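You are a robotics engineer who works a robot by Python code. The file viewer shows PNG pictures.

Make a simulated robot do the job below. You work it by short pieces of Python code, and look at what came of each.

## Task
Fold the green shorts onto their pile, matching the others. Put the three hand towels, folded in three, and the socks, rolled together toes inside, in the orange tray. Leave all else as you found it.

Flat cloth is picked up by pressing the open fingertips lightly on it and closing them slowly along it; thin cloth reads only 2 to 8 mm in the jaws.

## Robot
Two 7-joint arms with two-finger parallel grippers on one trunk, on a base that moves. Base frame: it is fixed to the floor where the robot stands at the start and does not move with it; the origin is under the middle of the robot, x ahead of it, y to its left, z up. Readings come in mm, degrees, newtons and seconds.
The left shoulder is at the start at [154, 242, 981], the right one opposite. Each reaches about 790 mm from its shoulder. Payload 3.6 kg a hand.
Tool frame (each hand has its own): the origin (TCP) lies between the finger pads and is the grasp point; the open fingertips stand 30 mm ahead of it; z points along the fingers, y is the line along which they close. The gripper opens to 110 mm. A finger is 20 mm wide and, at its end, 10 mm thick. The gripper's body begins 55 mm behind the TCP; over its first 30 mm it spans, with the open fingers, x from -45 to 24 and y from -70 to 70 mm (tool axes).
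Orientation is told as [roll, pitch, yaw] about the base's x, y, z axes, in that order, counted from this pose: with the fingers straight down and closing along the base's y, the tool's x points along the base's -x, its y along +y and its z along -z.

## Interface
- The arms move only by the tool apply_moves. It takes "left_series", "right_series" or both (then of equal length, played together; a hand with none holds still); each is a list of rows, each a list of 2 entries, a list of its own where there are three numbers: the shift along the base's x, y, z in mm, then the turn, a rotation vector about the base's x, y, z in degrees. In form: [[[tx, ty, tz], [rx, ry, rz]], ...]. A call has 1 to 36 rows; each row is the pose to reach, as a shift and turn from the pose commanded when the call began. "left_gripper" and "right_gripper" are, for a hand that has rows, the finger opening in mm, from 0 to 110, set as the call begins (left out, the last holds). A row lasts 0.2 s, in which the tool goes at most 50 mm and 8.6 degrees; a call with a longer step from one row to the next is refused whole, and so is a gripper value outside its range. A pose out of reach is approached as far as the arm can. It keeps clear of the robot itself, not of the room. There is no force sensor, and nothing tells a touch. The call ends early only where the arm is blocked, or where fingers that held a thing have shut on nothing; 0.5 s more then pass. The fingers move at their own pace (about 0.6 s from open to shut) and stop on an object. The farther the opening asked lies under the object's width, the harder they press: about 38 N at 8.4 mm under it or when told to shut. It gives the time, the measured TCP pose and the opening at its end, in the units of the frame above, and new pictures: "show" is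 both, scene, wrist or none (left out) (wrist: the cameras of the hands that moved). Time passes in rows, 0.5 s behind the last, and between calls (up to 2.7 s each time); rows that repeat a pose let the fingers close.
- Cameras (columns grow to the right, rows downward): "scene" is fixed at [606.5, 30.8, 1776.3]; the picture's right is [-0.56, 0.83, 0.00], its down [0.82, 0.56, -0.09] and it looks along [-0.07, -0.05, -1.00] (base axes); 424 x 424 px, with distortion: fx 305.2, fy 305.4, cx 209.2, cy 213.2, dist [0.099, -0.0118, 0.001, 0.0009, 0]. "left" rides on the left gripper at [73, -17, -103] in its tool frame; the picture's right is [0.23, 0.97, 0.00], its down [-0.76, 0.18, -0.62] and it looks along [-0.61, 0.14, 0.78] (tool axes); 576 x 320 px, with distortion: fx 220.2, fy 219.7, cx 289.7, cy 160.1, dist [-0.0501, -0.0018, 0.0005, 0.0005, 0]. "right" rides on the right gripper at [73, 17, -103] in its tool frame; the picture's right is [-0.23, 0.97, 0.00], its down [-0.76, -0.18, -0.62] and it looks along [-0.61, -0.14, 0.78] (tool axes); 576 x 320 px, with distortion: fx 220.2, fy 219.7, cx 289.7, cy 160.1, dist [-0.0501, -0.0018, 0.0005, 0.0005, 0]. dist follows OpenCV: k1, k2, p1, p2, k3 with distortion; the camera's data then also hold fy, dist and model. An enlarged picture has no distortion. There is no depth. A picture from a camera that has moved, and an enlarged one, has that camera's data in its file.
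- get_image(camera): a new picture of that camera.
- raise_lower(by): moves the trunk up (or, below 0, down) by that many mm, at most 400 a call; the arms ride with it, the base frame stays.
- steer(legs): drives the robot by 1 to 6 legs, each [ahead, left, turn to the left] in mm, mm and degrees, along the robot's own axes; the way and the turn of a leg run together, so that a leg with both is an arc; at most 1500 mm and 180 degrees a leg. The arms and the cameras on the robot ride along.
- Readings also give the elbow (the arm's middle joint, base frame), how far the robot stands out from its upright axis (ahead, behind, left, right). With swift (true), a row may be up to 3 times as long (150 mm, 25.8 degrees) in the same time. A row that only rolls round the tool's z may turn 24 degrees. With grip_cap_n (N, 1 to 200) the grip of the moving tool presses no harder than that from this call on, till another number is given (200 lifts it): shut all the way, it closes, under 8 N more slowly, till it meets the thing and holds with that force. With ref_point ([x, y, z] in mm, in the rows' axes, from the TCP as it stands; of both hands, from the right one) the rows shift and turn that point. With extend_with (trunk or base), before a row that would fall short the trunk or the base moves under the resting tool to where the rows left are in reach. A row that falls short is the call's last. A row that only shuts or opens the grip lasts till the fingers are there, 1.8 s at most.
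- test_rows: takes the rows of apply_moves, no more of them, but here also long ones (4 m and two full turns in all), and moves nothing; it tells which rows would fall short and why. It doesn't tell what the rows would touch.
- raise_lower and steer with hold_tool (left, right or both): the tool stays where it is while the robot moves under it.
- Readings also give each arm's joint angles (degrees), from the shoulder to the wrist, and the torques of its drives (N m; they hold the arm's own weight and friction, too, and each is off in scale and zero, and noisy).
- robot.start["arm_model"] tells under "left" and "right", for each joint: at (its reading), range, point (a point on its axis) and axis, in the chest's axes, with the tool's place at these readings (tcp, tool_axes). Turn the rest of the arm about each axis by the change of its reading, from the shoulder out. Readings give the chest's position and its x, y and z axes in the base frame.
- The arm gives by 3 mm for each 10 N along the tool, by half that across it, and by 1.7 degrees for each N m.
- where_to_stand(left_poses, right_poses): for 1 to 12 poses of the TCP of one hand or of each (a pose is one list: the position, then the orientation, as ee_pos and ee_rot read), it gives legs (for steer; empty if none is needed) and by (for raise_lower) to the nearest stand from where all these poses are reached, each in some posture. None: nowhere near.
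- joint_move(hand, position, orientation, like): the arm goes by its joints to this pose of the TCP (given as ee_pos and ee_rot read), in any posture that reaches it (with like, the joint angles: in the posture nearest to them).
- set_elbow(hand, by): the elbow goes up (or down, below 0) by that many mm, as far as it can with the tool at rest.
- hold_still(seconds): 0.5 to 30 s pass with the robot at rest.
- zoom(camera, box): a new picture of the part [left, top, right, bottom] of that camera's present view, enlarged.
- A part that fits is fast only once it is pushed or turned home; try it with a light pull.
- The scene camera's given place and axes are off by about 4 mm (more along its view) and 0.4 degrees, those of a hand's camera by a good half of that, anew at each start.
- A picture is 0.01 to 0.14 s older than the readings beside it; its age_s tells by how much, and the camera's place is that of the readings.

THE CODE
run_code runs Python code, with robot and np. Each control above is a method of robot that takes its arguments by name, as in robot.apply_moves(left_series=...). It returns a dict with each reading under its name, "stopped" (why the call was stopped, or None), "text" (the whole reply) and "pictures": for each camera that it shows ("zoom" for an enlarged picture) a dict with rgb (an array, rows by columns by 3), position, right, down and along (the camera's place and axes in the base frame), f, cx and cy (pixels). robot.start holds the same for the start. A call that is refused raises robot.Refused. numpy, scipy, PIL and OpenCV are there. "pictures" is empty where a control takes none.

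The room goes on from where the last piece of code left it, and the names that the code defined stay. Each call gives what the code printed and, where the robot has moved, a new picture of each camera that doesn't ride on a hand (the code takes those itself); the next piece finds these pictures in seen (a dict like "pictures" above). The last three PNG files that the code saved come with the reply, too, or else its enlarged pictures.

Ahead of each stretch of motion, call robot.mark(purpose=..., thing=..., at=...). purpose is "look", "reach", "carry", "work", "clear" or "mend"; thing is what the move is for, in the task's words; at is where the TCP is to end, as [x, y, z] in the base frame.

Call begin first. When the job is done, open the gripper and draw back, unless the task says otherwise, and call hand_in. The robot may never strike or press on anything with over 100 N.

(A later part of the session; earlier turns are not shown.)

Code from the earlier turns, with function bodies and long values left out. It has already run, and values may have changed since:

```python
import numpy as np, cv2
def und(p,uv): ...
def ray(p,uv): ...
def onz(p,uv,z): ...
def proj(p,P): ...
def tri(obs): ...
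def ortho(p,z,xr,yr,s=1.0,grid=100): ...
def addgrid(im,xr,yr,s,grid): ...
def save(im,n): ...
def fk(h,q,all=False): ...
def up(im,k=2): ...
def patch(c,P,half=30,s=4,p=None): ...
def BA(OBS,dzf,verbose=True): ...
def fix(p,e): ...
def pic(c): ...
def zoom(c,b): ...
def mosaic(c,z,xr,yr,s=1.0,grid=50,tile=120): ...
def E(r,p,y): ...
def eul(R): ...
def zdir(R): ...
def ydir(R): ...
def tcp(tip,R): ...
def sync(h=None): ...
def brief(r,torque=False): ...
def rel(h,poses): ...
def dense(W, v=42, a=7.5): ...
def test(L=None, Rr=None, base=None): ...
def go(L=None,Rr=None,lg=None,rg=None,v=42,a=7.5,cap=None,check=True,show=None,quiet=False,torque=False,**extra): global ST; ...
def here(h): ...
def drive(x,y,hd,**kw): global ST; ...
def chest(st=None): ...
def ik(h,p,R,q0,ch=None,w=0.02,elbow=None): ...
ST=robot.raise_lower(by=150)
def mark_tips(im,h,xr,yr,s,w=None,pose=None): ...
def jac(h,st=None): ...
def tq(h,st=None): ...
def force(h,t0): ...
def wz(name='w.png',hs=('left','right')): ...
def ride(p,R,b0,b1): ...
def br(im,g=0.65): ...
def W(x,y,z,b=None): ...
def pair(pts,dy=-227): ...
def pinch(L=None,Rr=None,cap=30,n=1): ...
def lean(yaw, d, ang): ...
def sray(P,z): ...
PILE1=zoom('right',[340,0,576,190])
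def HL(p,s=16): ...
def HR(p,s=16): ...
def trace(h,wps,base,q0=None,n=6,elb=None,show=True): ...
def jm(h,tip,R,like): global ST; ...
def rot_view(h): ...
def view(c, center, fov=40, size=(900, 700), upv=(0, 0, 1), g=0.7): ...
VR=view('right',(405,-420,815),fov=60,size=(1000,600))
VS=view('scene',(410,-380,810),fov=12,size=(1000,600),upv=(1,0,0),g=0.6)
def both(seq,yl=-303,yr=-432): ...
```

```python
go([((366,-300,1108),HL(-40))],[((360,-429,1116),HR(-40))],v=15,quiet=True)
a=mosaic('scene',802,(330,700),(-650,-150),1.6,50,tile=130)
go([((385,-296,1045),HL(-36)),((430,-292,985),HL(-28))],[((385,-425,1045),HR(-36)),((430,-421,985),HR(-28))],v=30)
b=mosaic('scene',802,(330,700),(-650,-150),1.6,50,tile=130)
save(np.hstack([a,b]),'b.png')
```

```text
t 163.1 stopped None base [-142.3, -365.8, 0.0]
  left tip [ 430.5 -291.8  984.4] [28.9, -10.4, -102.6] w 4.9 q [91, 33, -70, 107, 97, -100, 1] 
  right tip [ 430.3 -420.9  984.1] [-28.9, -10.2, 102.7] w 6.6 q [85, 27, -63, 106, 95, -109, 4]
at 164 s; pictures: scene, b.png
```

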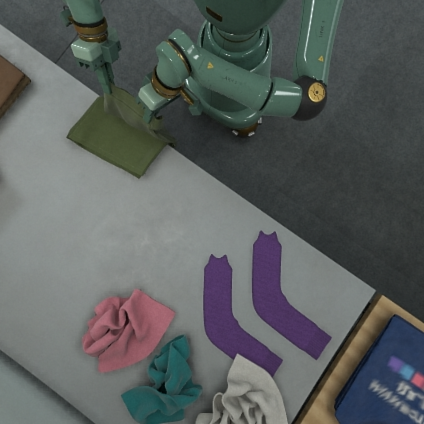

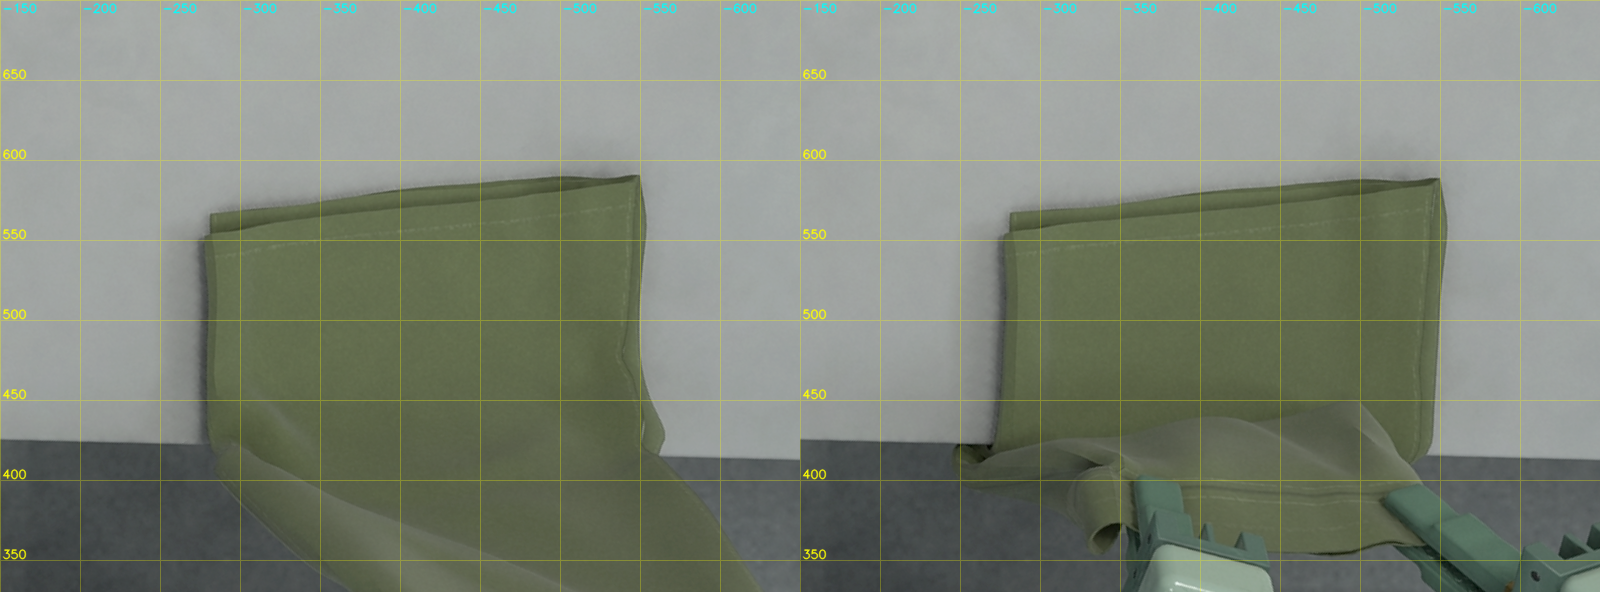

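```python
T=E(0,0,3)
go([((492,-286,965),T*HL(-22))],[((498,-415,965),T*HR(-22))],v=30,quiet=True)
drive(-10,-345,0,hold_tool='both')
T=E(0,0,5)
go([((560,-280,895),T*HL(-8)),((609,-275,822),T*HL(6),22)],[((570,-409,895),T*HR(-8)),((620,-404,822),T*HR(6),22)],v=28)
save(mosaic('scene',802,(330,730),(-650,-150),2,50,tile=130),'b.png')
wz()
```

```text
t 168.3 stopped None base [-13.5, -349.4, 0.1]
  left tip [ 493.1 -285.6  964.8] [23.1, -11.6, -98.3] w 4.9 q [93, 34, -75, 118, 101, -103, 18] 
  right tip [ 498.4 -414.2  964.3] [-23.3, -11.6, 104.4] w 6.6 q [84, 33, -64, 117, 103, -110, 10] 
t 170.5 stopped None base [-13.5, -349.4, 0.1]
  left tip [ 608.8 -275.2  822.2] [-5.4, -15.2, -89.8] w 4.9 q [83, 11, -72, 49, 115, -102, -24] 
  right tip [ 619.3 -404.6  822.4] [5.3, -15.4, 99.8] w 6.7 q [84, 1, -62, 32, 109, -109, -38]
at 172 s; pictures: scene, b.png, w.png
```

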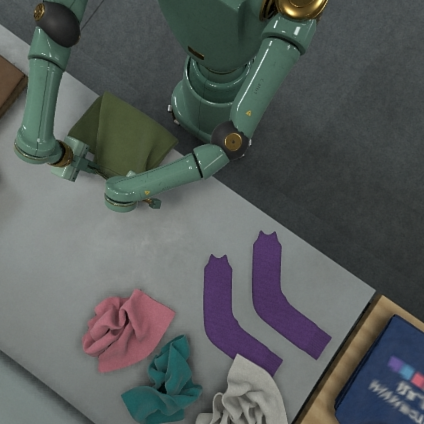

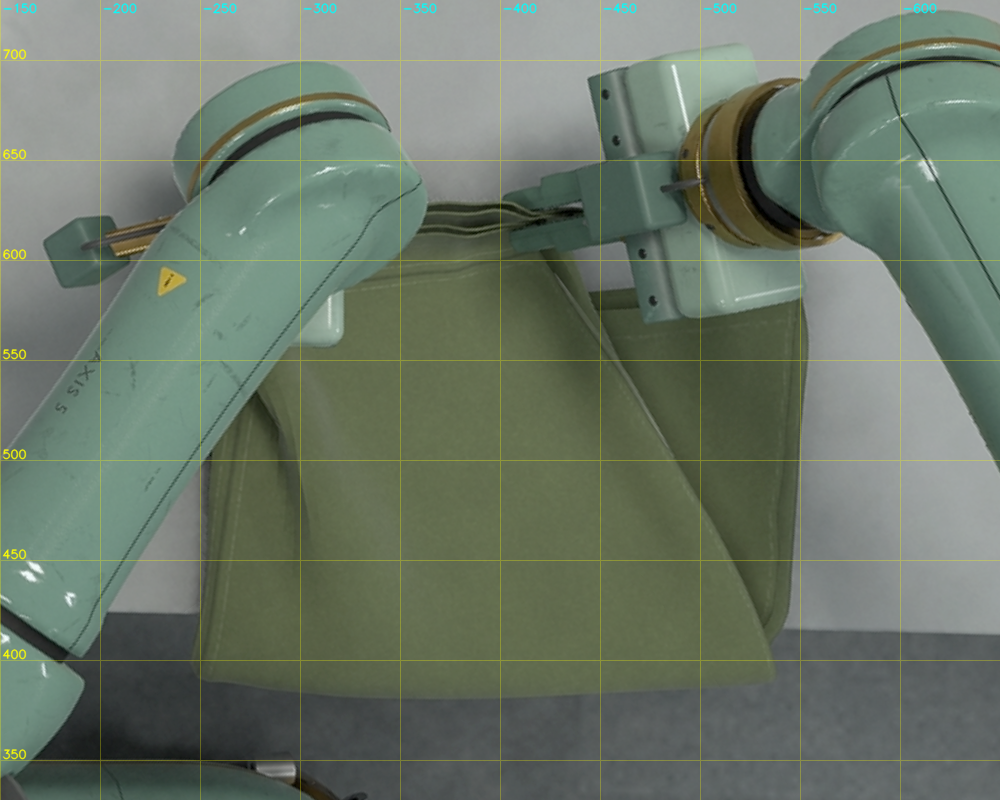

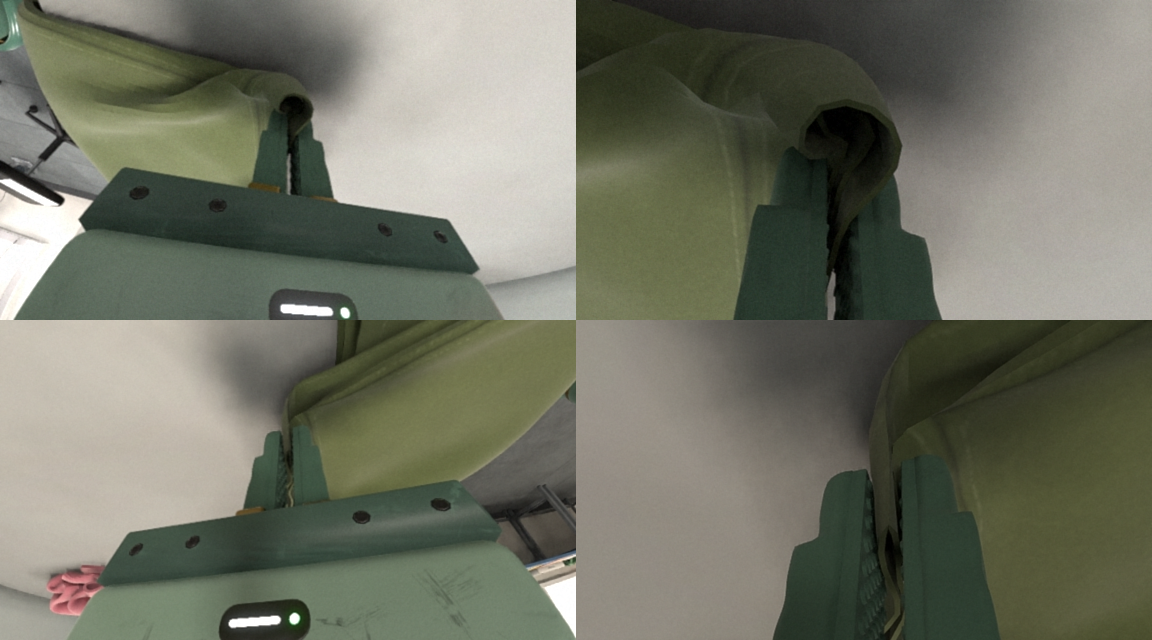

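```python
robot.mark(purpose='clear',thing='green shorts',at=[500,-250,940])
go([((611,-275,826),T*HL(6),5),((605,-270,885),T*HL(0),25),((490,-250,915),HL(-25,10))],[((621,-404,826),T*HR(6),5),((612,-412,885),T*HR(0),25),((490,-490,915),HR(-25,10))],lg=64,rg=64,quiet=True)
robot.mark(purpose='reach',thing='green shorts',at=[385,-278,812])
drive(-142,-392,0)
go([((335,-270,860),HL(-52,8)),((345,-270,806),HL(-68,8))],[((335,-512,860),HR(-52,8)),((342,-512,806),HR(-68,8))])
VL=view('left',(400,-290,805),fov=50,size=(700,450)); VR=view('right',(395,-500,805),fov=50,size=(700,450))
save(np.hstack([VL['rgb'],VR['rgb']]),'a.png')
save(mosaic('scene',806,(330,730),(-650,-150),2,50,tile=130),'b.png')
```

```text
t 176.2 stopped None base [-136.7, -391.1, 0.0]
  left tip [ 363.1 -292.6  914.8] [25.6, -6.7, -97.4] w 64.0 q [87, 38, -79, 123, 91, -103, 19] 
  right tip [ 363.1 -532.8  914.9] [-25.5, -6.8, 97.5] w 64.3 q [75, 45, -65, 126, 92, -109, 12] 
t 178.0 stopped None base [-136.8, -391.1, 0.0]
  left tip [ 343.5 -270.7  806.1] [68.0, -0.1, -98.2] w 64.0 q [59, 42, -102, 126, 1, -97, 37] 
  right tip [ 341.5 -512.   806.6] [-68.1, -0.1, 98.0] w 64.3 q [48, 43, -90, 127, -4, -92, 28]
at 178 s; pictures: scene, a.png, b.png
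```

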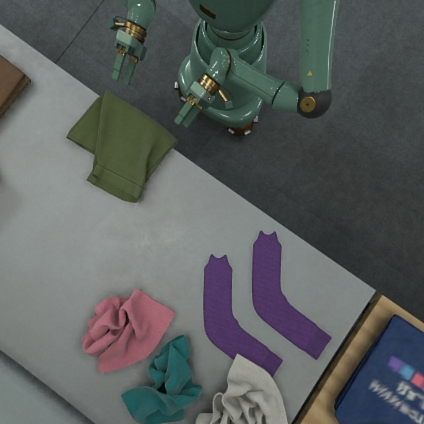

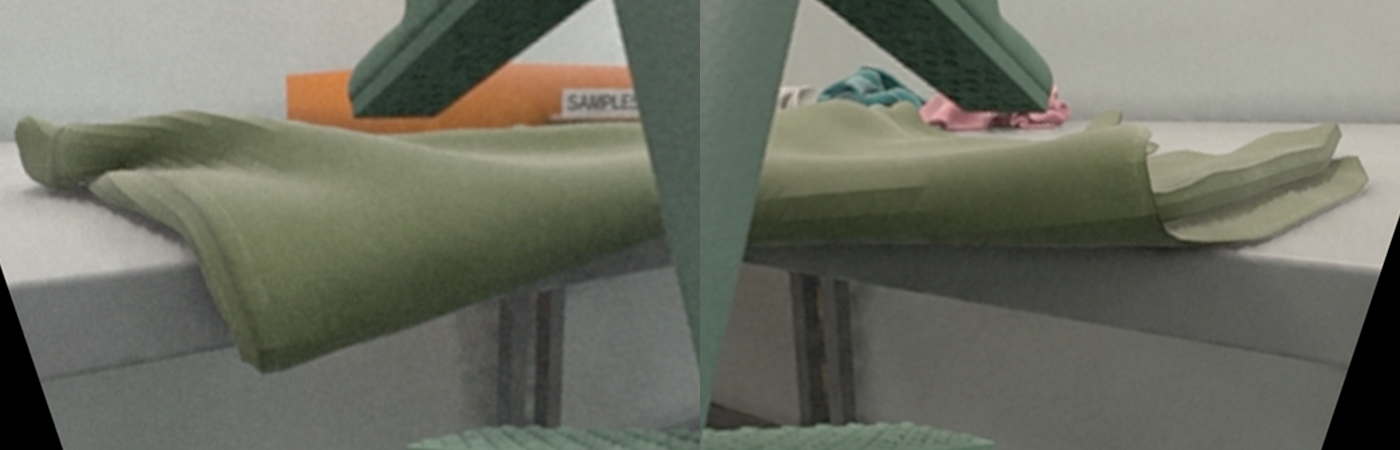

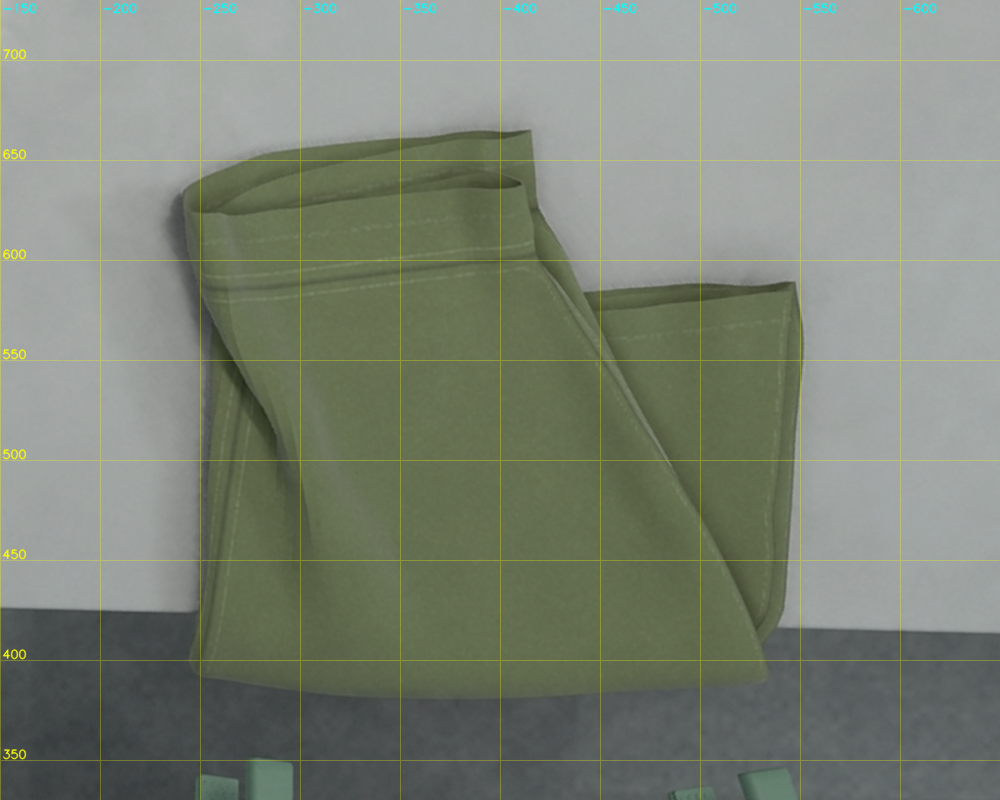

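```python
go([((352,-274,796),HL(-68,8)),((414,-279,797),HL(-68,8),18)],[((350,-508,804),HR(-68,8)),((410,-503,805),HR(-68,8),18)],lg=84,rg=64)
VL=view('left',(405,-280,800),fov=50,size=(700,550)); VR=view('right',(402,-515,808),fov=40,size=(700,550))
save(np.hstack([VL['rgb'],VR['rgb']]),'a.png')
print(onz(VR,[(600,330)],797))
```

```text
t 179.4 stopped None base [-136.8, -391.1, 0.0]
  left tip [ 413.5 -279.1  797.6] [68.0, -0.1, -98.3] w 84.0 q [67, 37, -102, 114, 3, -86, 36] 
  right tip [ 409.4 -502.7  805.7] [-68.0, 0.0, 98.0] w 64.3 q [55, 39, -88, 116, 0, -83, 25] 
[[ 432.11859501 -541.95064337  797.        ]]
at 179 s; pictures: scene, a.png
```

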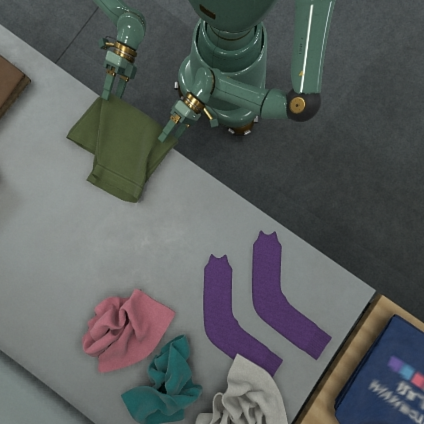

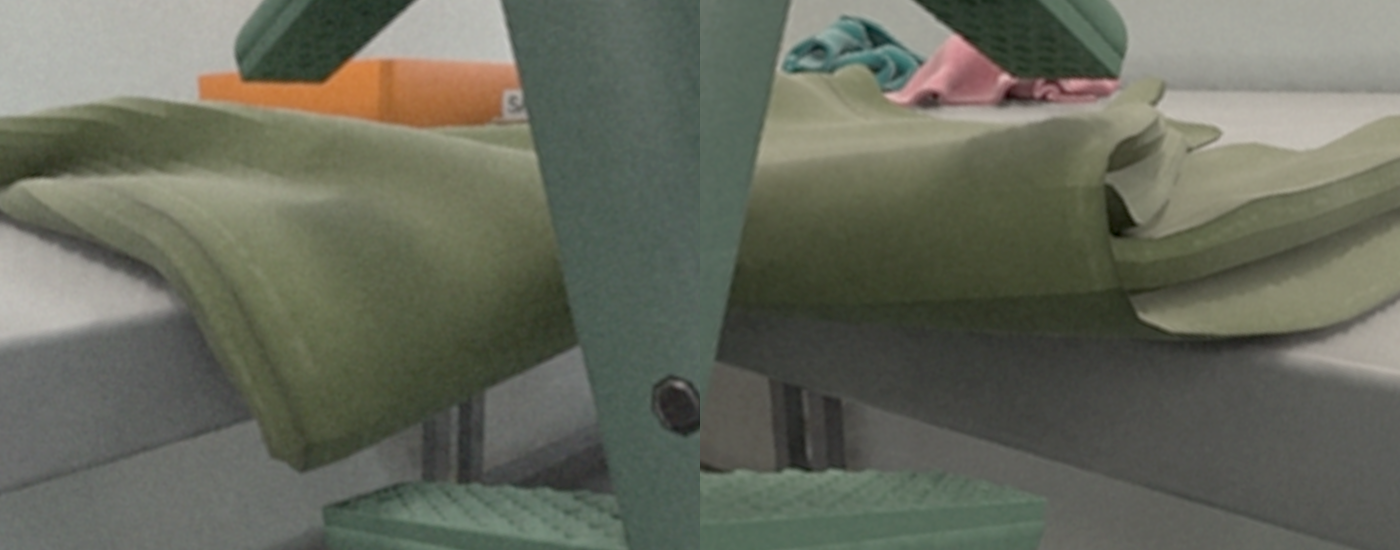

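```python
go([((418,-279,801),HL(-68,8))],[((414,-503,805),HR(-68,8))],quiet=True)
go([here('left')],[here('right')],lg=0,rg=0,cap=40,check=False)
robot.mark(purpose='carry',thing='green shorts',at=[500,-785,850])
go([((420,-279,835),HL(-64,8),18),((440,-279,900),HL(-56,8),25)],[((416,-503,838),HR(-64,8),18),((436,-503,902),HR(-56,8),25)])
wz()
```

```text
t 181.4 stopped None base [-136.7, -391.1, 0.0]
  left tip [ 418.  -279.2  803.6] [68.4, -0.1, -97.8] w 8.8 q [67, 37, -101, 114, 4, -86, 35] 
  right tip [ 414.1 -502.9  806.4] [-68.3, -0.1, 98.0] w 7.6 q [56, 39, -88, 115, 0, -82, 24] 
t 183.1 stopped None base [-136.8, -391.1, 0.0]
  left tip [ 439.7 -279.2  900.7] [56.1, -1.5, -98.0] w 8.4 q [82, 40, -91, 122, 41, -89, 21] 
  right tip [ 435.7 -503.1  902.9] [-56.1, -1.4, 97.7] w 7.4 q [69, 40, -77, 123, 40, -93, 13]
at 183 s; pictures: scene, w.png
```

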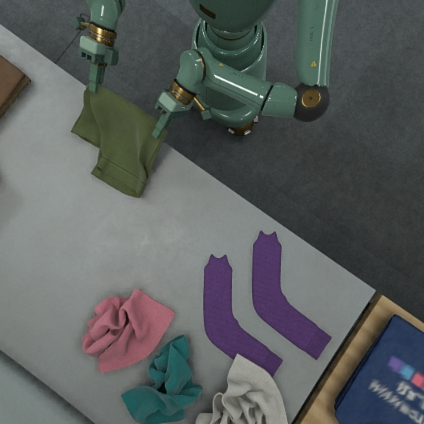

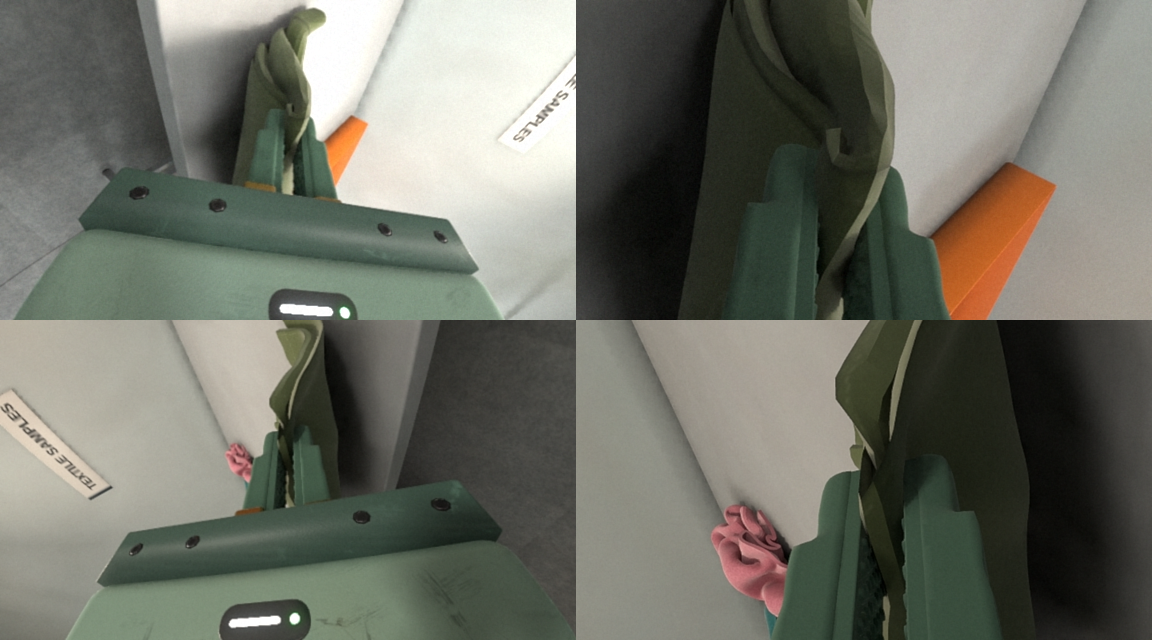

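```python
go([((500,-279,1005),HL(-45,8))],[((498,-503,1005),HR(-45,8))],v=28)
save(np.vstack([np.hstack([br(pic(h)['rgb']),br(zoom(h,[170,0,410,133])['rgb'])]) for h in('left','right')]),'w.png')
save(view('scene',(520,-390,900),fov=22,size=(800,600),upv=(1,0,0),g=0.6)['rgb'],'a.png')
```

```text
t 184.8 stopped None base [-136.8, -391.1, 0.0]
  left tip [ 499.4 -278.9 1005.5] [45.2, -3.2, -97.6] w 8.3 q [99, 36, -83, 106, 76, -88, 4] 
  right tip [ 497.8 -502.9 1005.7] [-45.3, -3.1, 97.2] w 7.3 q [87, 34, -68, 107, 75, -99, 1]
at 186 s; pictures: scene, w.png, a.png
```

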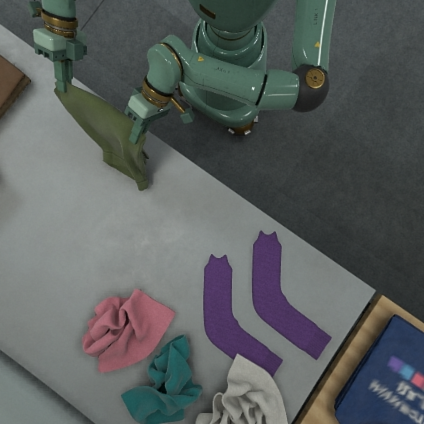

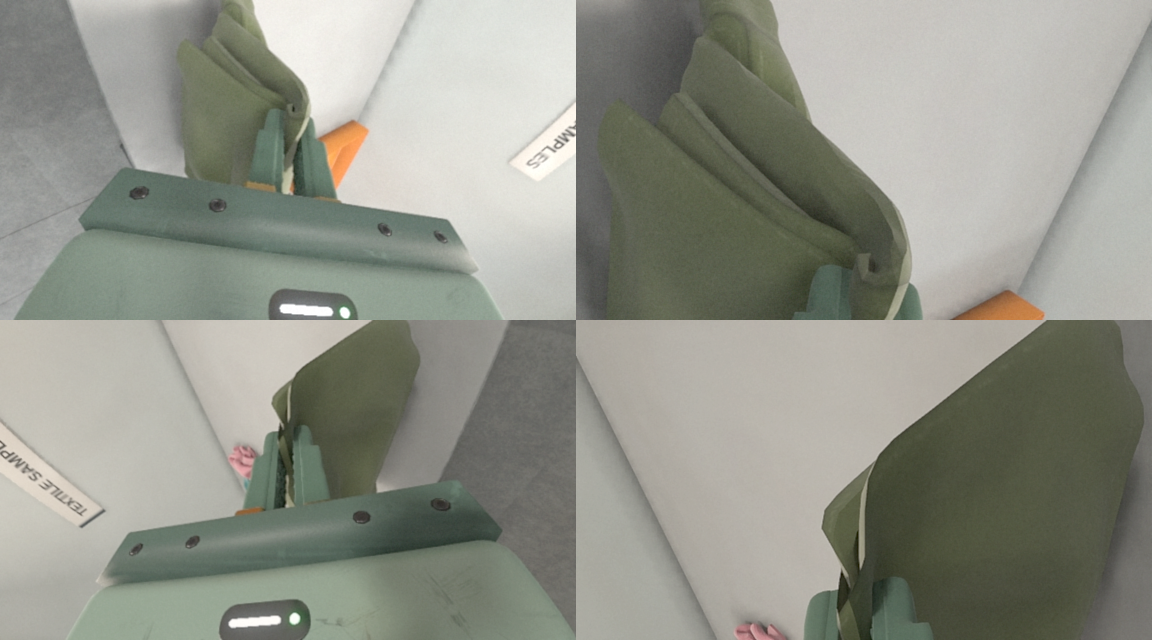

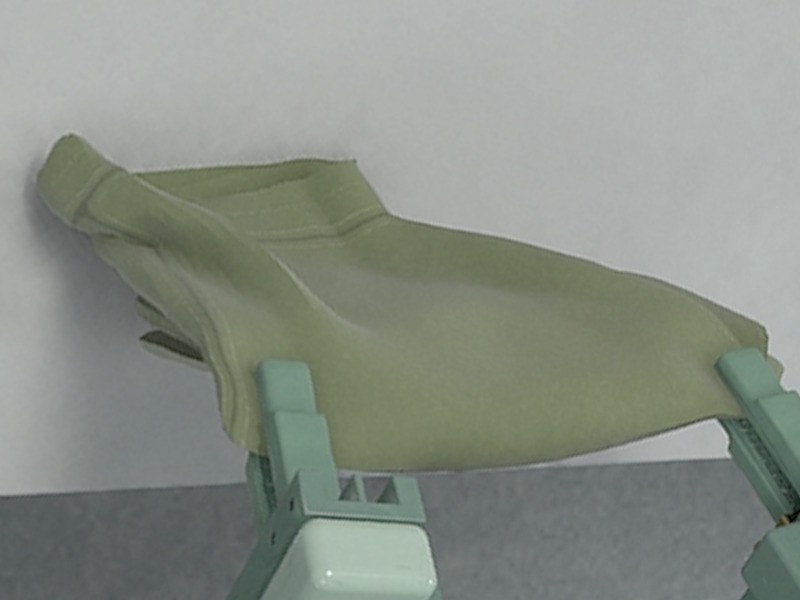

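```python
go([((560,-279,1075),HL(-45,8)),((620,-279,1110),HL(-48,8))],[((559,-503,1075),HR(-45,8)),((619,-503,1110),HR(-48,8))],v=32,quiet=True)
drive(-60,-894,0)
save(np.vstack([np.hstack([br(pic(h)['rgb']),br(zoom(h,[60,0,330,150] if h=='left' else [246,0,516,150])['rgb'])]) for h in('left','right')]),'w.png')
```

```text
t 191.6 stopped None base [-56.2, -889.3, 0.1]
  left tip [ 697.7 -774.3 1110. ] [47.9, -2.6, -97.3] w 8.3 q [107, 20, -76, 68, 83, -81, -24] 
  right tip [ 696.9 -998.3 1109.8] [-48.1, -2.8, 97.7] w 7.3 q [99, 18, -62, 69, 76, -90, -25]
at 192 s; pictures: scene, w.png
```

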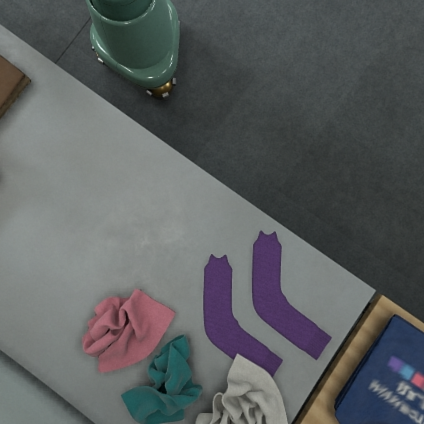

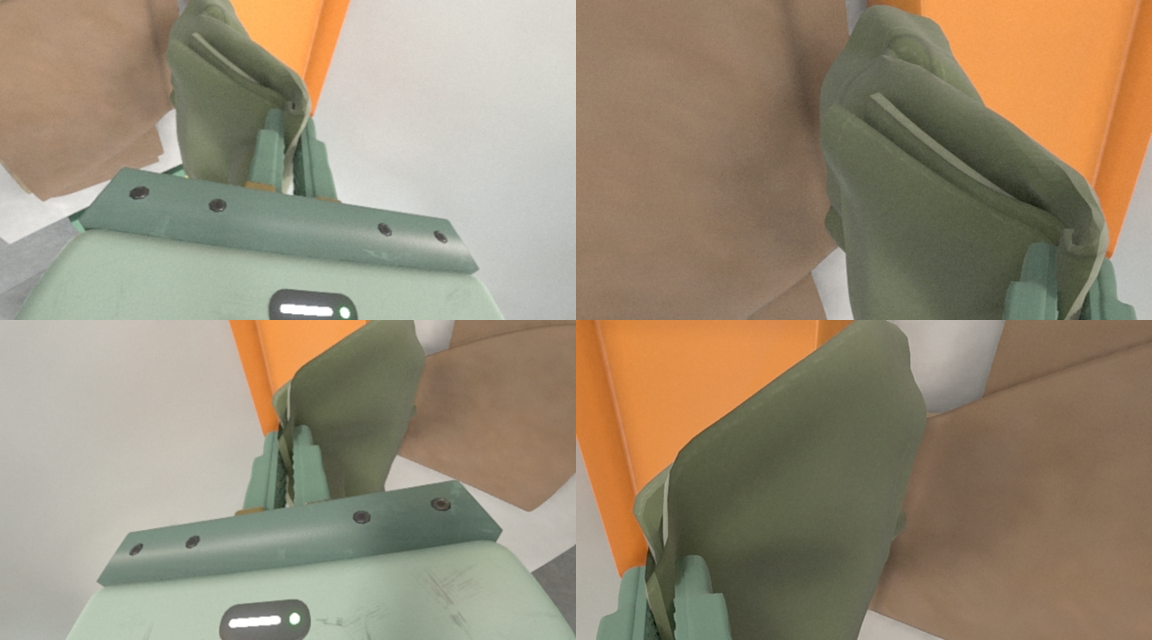

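```python
PL=pic('left'); PR=pic('right')
print('near right corner',tri([(PL,(46,199)),(PILE1,proj(PILE1,[[495,-1032,820]])[0])]))
print('near left corner',onz(PR,[(525,190)],822).round(),tri([(PR,(525,190)),(pic('scene'),proj(pic('scene'),[[497,-775,800]])[0])]))
save(np.hstack([mosaic('left',822,(440,820),(-1100,-700),1.7,20,tile=200),mosaic('right',822,(440,820),(-1100,-700),1.7,20,tile=200)]),'a.png')
```

```text
near right corner (array([  504.1, -1009.2,   833.5]), array([2.8, 2.8]))
near left corner [[ 515. -765.  822.]] (array([ 506.4, -759.5,  816.9]), array([7.5, 7.5]))
at 194 s; pictures: a.png
```

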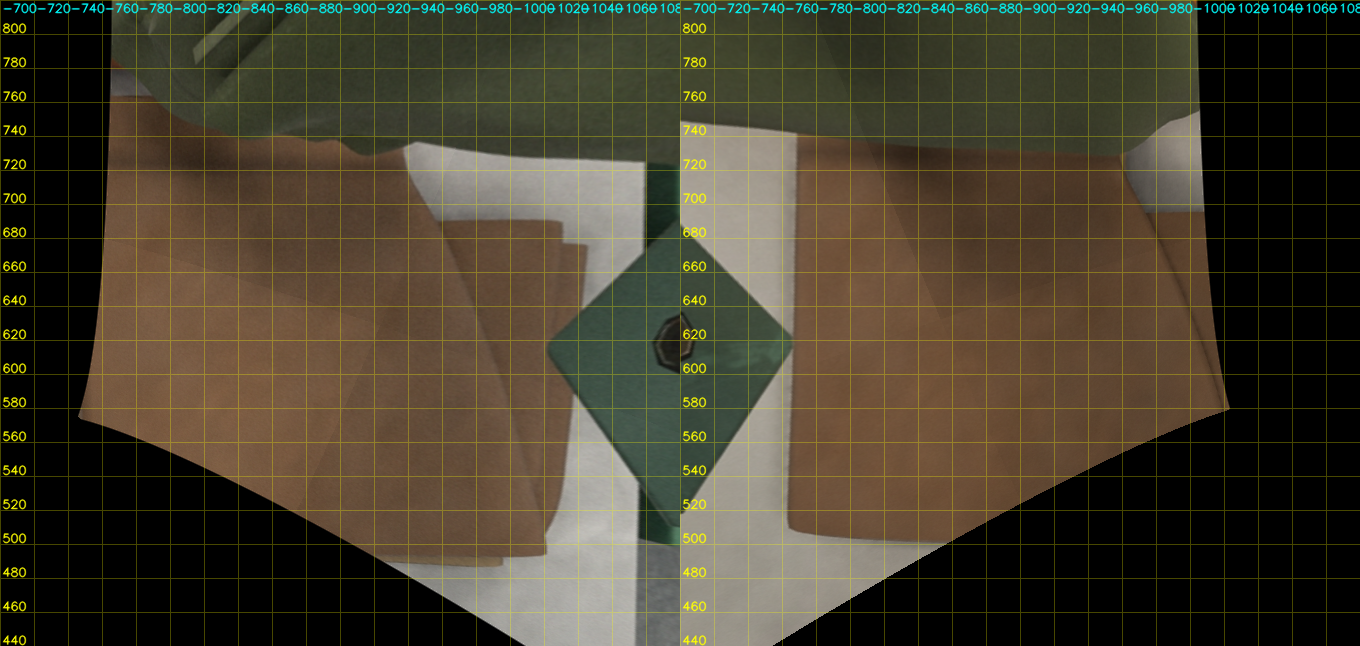

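```python
def both2(seq,yl=-782,yr=-1006,dx=-3): return [((s[0][0],yl,s[0][1]),HL(s[1],8))+tuple(s[2:]) for s in seq],[((s[0][0]+dx,yr,s[0][1]),HR(s[1],8))+tuple(s[2:]) for s in seq]
go(*both2([((742,1098),-50),((715,1060),-50,25),((620,950),-54,25),((545,868),-58,22)]))
save(np.vstack([np.hstack([br(pic(h)['rgb']),br(zoom(h,[150,0,420,150] if h=='left' else [156,0,426,150])['rgb'])]) for h in('left','right')]),'w.png')
```

```text
t 197.4 stopped None base [-60.5, -882.5, 0.3]
  left tip [ 544.4 -780.4  868.6] [58.4, -1.5, -98.0] w 8.3 q [75, 37, -88, 114, 31, -82, 17] 
  right tip [  541.4 -1003.9   868.8] [-57.9, -1.1, 97.8] w 7.1 q [62, 38, -73, 116, 30, -84, 6]
at 198 s; pictures: scene, w.png
```

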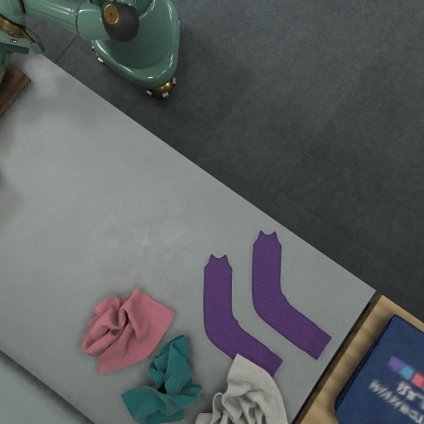

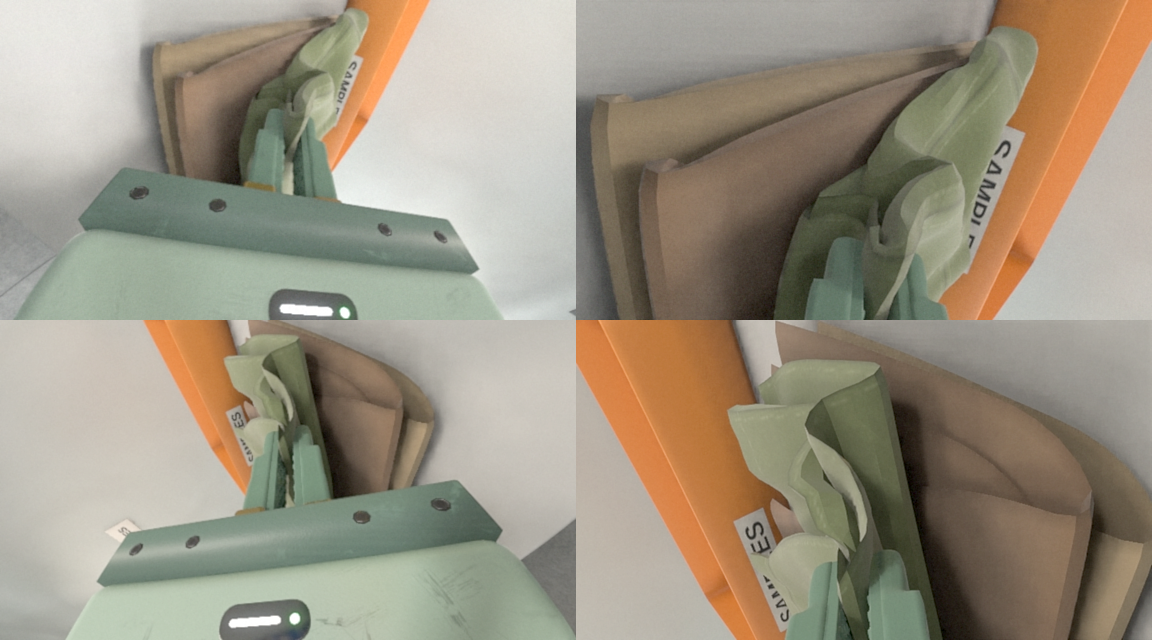

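```python
print(ST['text'][:1500])
VL=view('left',(620,-830,850),fov=62,size=(1000,650)); VR=view('right',(600,-960,850),fov=62,size=(1000,650))
save(np.vstack([VL['rgb'],VR['rgb']]),'a.png')
save(up(br(zoom('scene',[0,0,130,130])['rgb'],0.55)),'z0.png')
```

```text
time: 197.4
left_ee_pos: [519.2, -776.4, 884.3]
left_ee_rot: [58.4, -1.5, -98.0]
left_width: 8.3
left_joint angles: [75.3, 37.0, -88.4, 113.6, 31.0, -81.7, 17.2]
left_joint torques: [13.38, 0.21, 6.43, 2.19, -0.66, -0.22, -0.2]
left_elbow: [268.9, -478.0, 1018.9]
right_ee_pos: [516.3, -1007.7, 884.7]
right_ee_rot: [-57.9, -1.1, 97.8]
right_width: 7.1
right_joint angles: [62.2, 38.1, -72.8, 115.5, 30.1, -83.5, 6.1]
right_joint torques: [18.65, 1.74, 5.22, 1.29, -0.86, -0.04, -0.07]
right_elbow: [241.9, -1297.0, 975.9]
left joints allow a turn about the tool's z of: [240.0, -230.0]
right joints allow a turn about the tool's z of: [190.0, -240.0]
trunk travel left (down, up): [-252.0, 511.0]
robot x, y, heading: [-60.5, -882.5, 0.3]
stands out: [620.0, 310.0, 460.0, 480.0]
chest position: [11.5, -885.9, 1138.5]
chest axes: [[0.9808, 0.005, -0.1948], [-0.0052, 1.0, -0.0001], [0.1948, 0.0011, 0.9808]]
at 198 s; pictures: a.png, z0.png
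```

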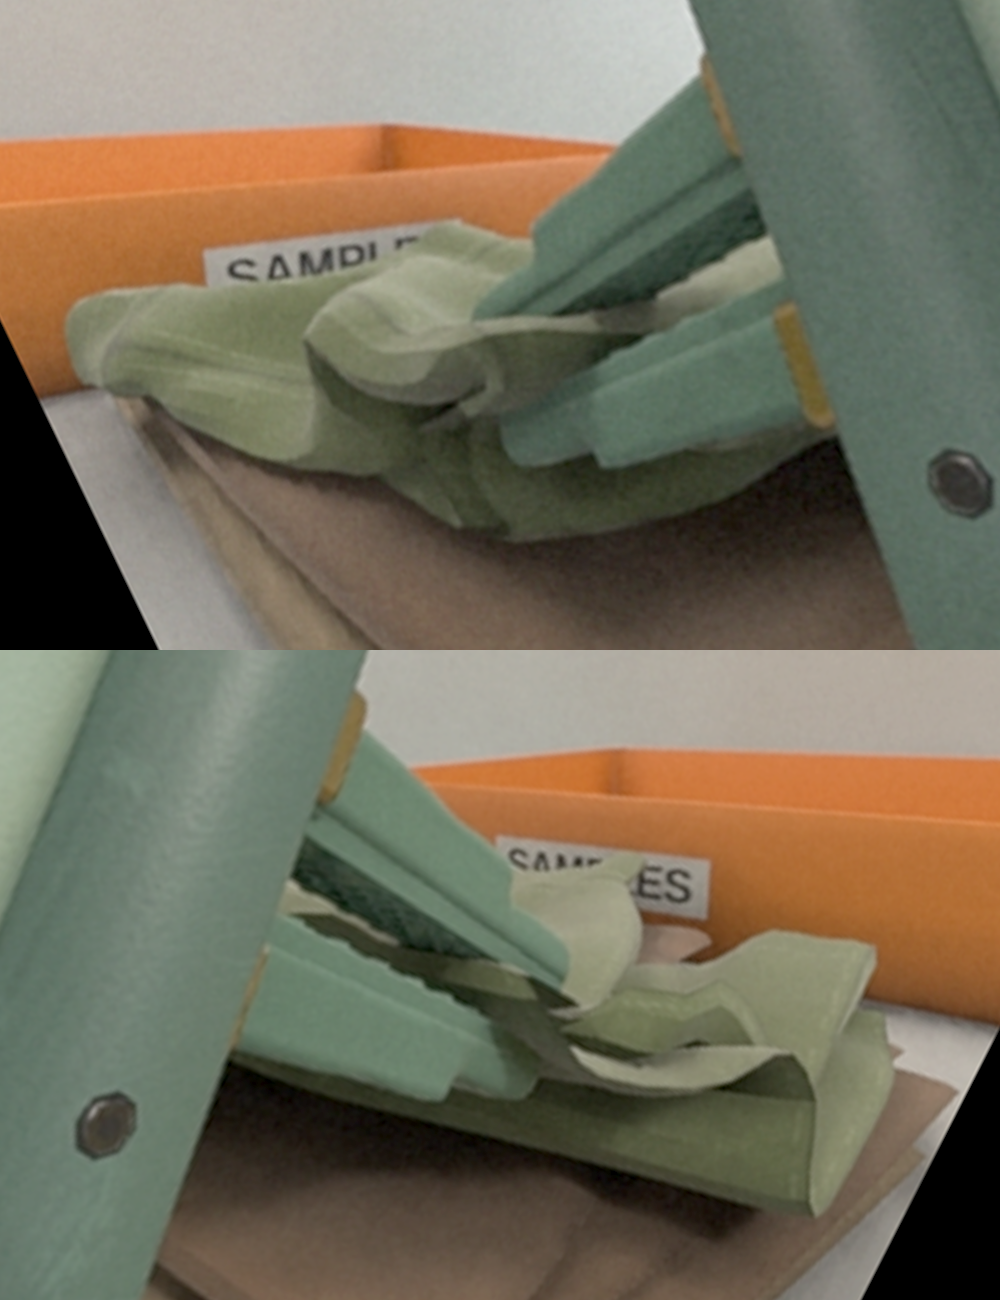

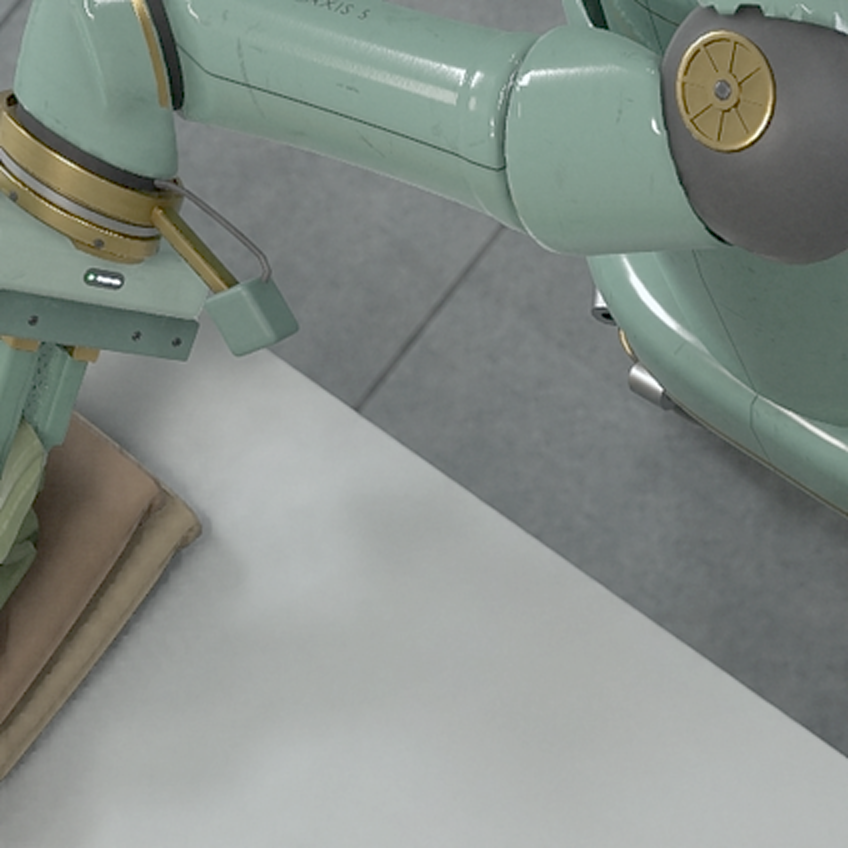

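```python
save(np.vstack([up(br(PL['rgb'][:200,100:400]),4),up(br(PR['rgb'][:200,200:500]),4)]),'a.png')
print(PL['position'],PR['position'])
print(tri([(PL,(172,101)),(PR,(415,90))]))
print('now waist left end',onz(VL,[(85,385)],815).round(),'ridge base',onz(VR,[(815,1212-650)],820).round(),'hem corner',onz(VR,[(890,1020-650),(875,945-650)],830).round())
```

```text
[ 598.6 -682.8 1182.6] [  597.6 -1087.8  1182.2]
(array([ 711.4, -895.2,  857.6]), array([4.1, 4.1]))
now waist left end [[ 741. -738.  815.]] ridge base [[  588. -1054.   820.]] hem corner [[  687. -1042.   830.]
 [  768. -1015.   830.]]
at 198 s; pictures: a.png
```

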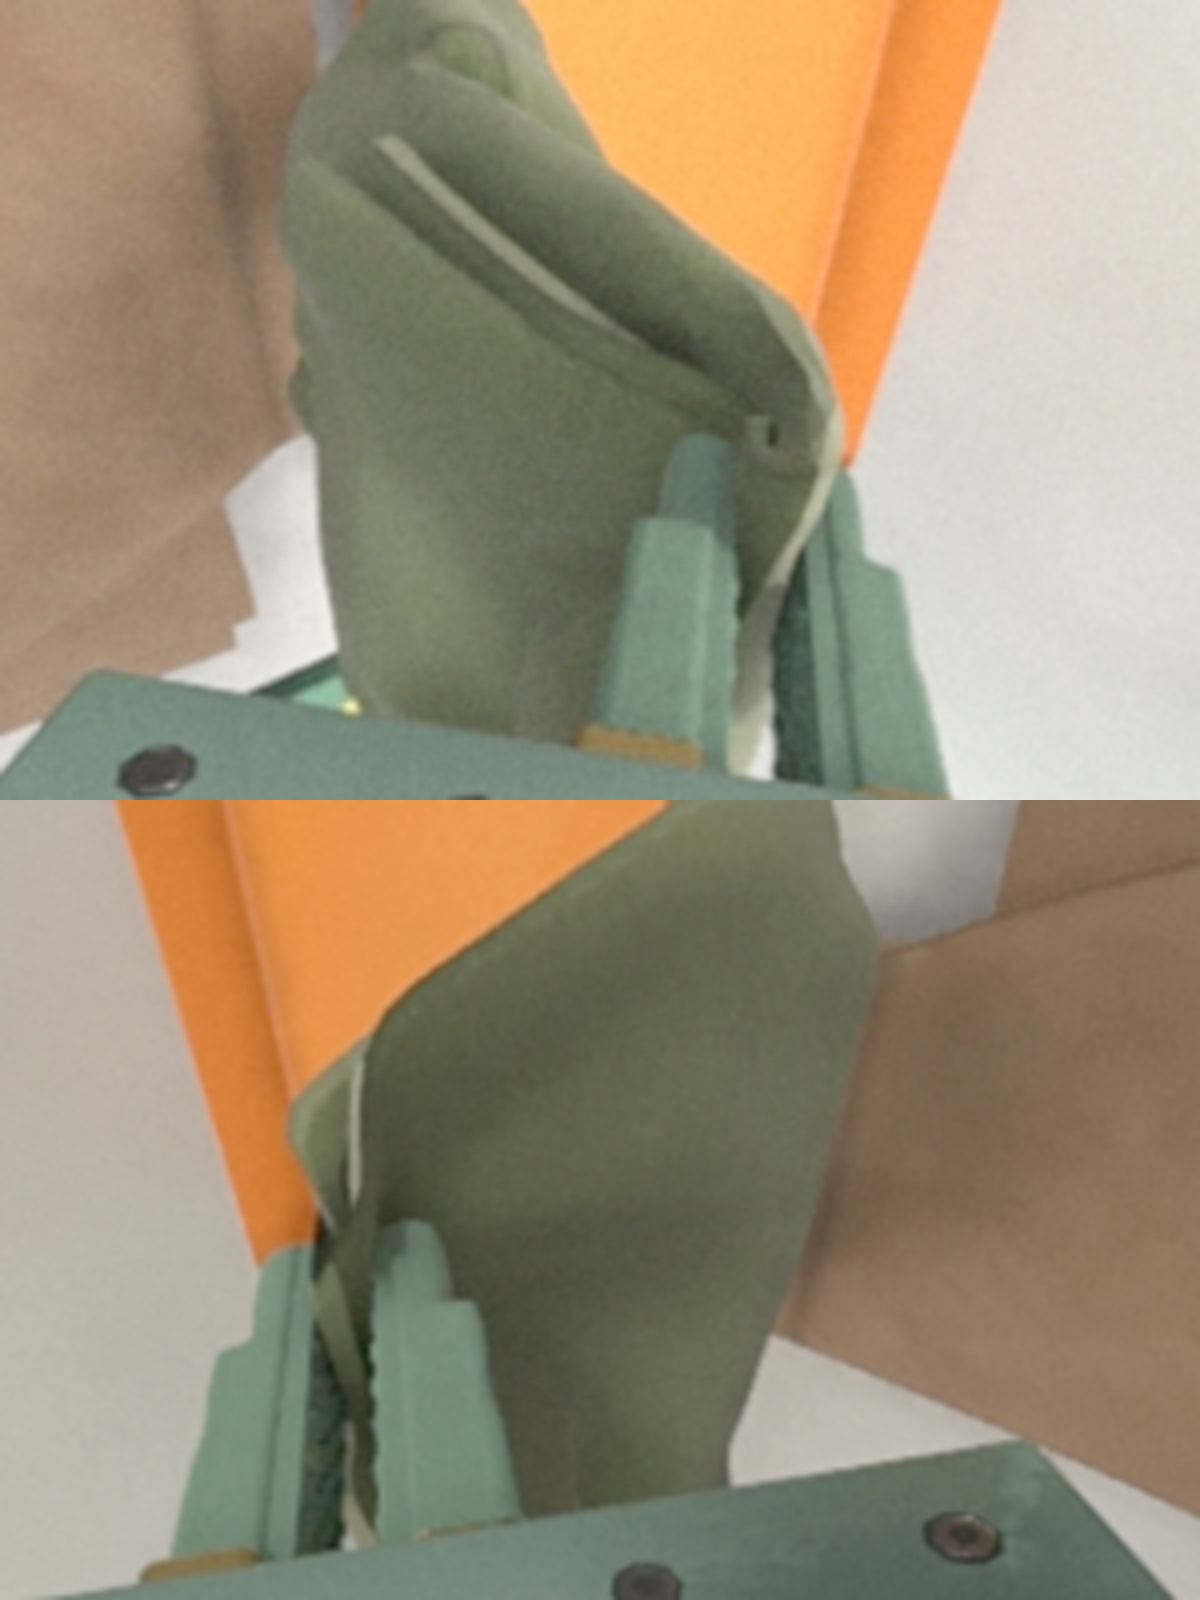

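```python
robot.mark(purpose='mend',thing='green shorts',at=[500,-782,853])
go(*both2([((590,960),-54),((690,1085),-55),((745,1112),-60,25),((768,1105),-61,15)]),v=36)
PL=pic('left'); PR=pic('right')
save(np.hstack([br(PL['rgb']),br(PR['rgb'])]),'w.png')
```

```text
t 201.3 stopped None base [-60.5, -882.5, 0.3]
  left tip [ 768.2 -780.2 1104.4] [61.0, -1.1, -97.8] w 8.3 q [102, 13, -74, 53, 63, -60, -34] 
  right tip [  764.3 -1004.8  1105. ] [-60.9, -0.7, 98.0] w 7.1 q [96, 14, -61, 57, 57, -67, -38]
at 202 s; pictures: scene, w.png
```

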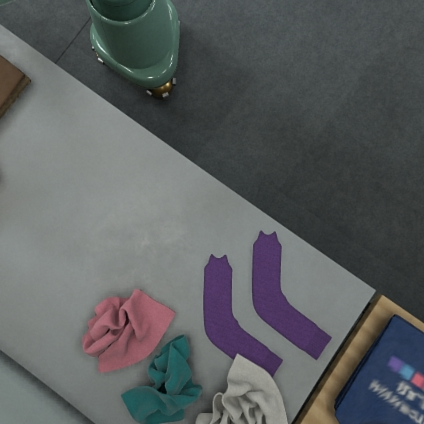

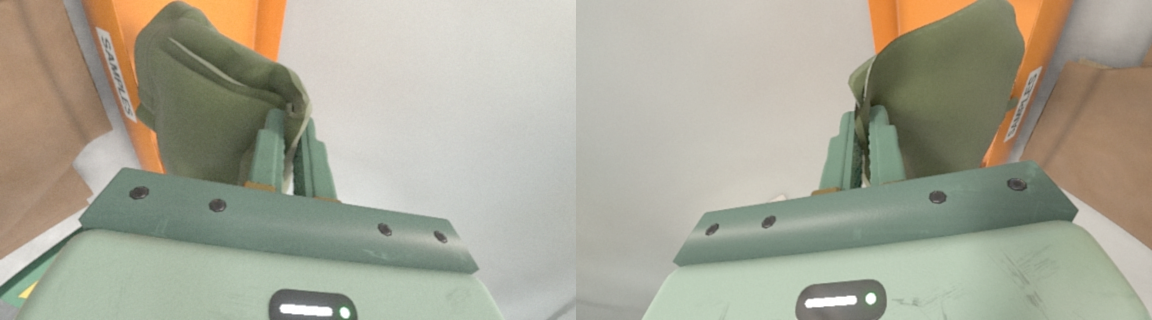

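```python
print(tri([(PL,(139,113)),(PR,(432,106))]))
VL=view('left',(785,-830,880),fov=40,size=(700,600)); VR=view('right',(785,-930,880),fov=40,size=(700,600))
save(np.hstack([VL['rgb'],VR['rgb']]),'a.png')
print('wall base',onz(PL,[(88,60),(140,170)],797).round(),onz(PR,[(1055-576,65)],797).round(), 'label',tri([(PL,(128,119)),(PR,(1029-576,68))]))
```

```text
(array([ 790.3, -897.6,  867.9]), array([4.4, 4.4]))
wall base [[  776.  -840.   797.]
 [  781. -1068.   797.]] [[ 784. -937.  797.]] label (array([ 796.8, -934.6,  820.7]), array([8.6, 8.6]))
at 205 s; pictures: a.png
```

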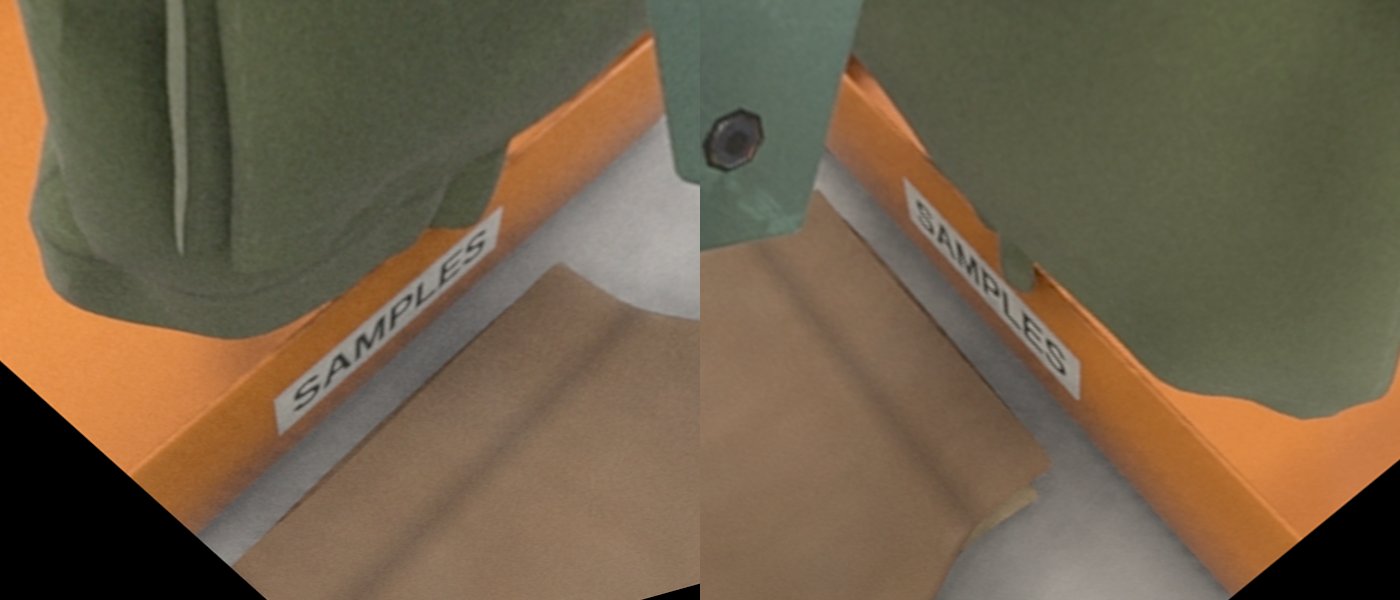

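```python
robot.mark(purpose='carry',thing='green shorts',at=[500,-782,853])
go(*both2([((742,1106),-61,13),((744,1075),-61,16),((750,1058),-61,12),((725,1035),-61,18),((640,945),-60,24),((560,872),-58,22),((535,853),-58,14)]))
VL=view('left',(620,-830,850),fov=62,size=(1000,650)); VR=view('right',(600,-960,850),fov=62,size=(1000,650))
save(np.vstack([VL['rgb'],VR['rgb']]),'a.png')
```

```text
t 210.5 stopped None base [-60.5, -882.5, 0.3]
  left tip [ 535.  -780.5  853.1] [58.2, -1.4, -98.0] w 8.3 q [70, 37, -85, 114, 28, -82, 16] 
  right tip [  531.1 -1005.    853.8] [-58.0, -1.3, 97.7] w 7.1 q [57, 38, -70, 116, 26, -83, 5]
at 211 s; pictures: scene, a.png
```

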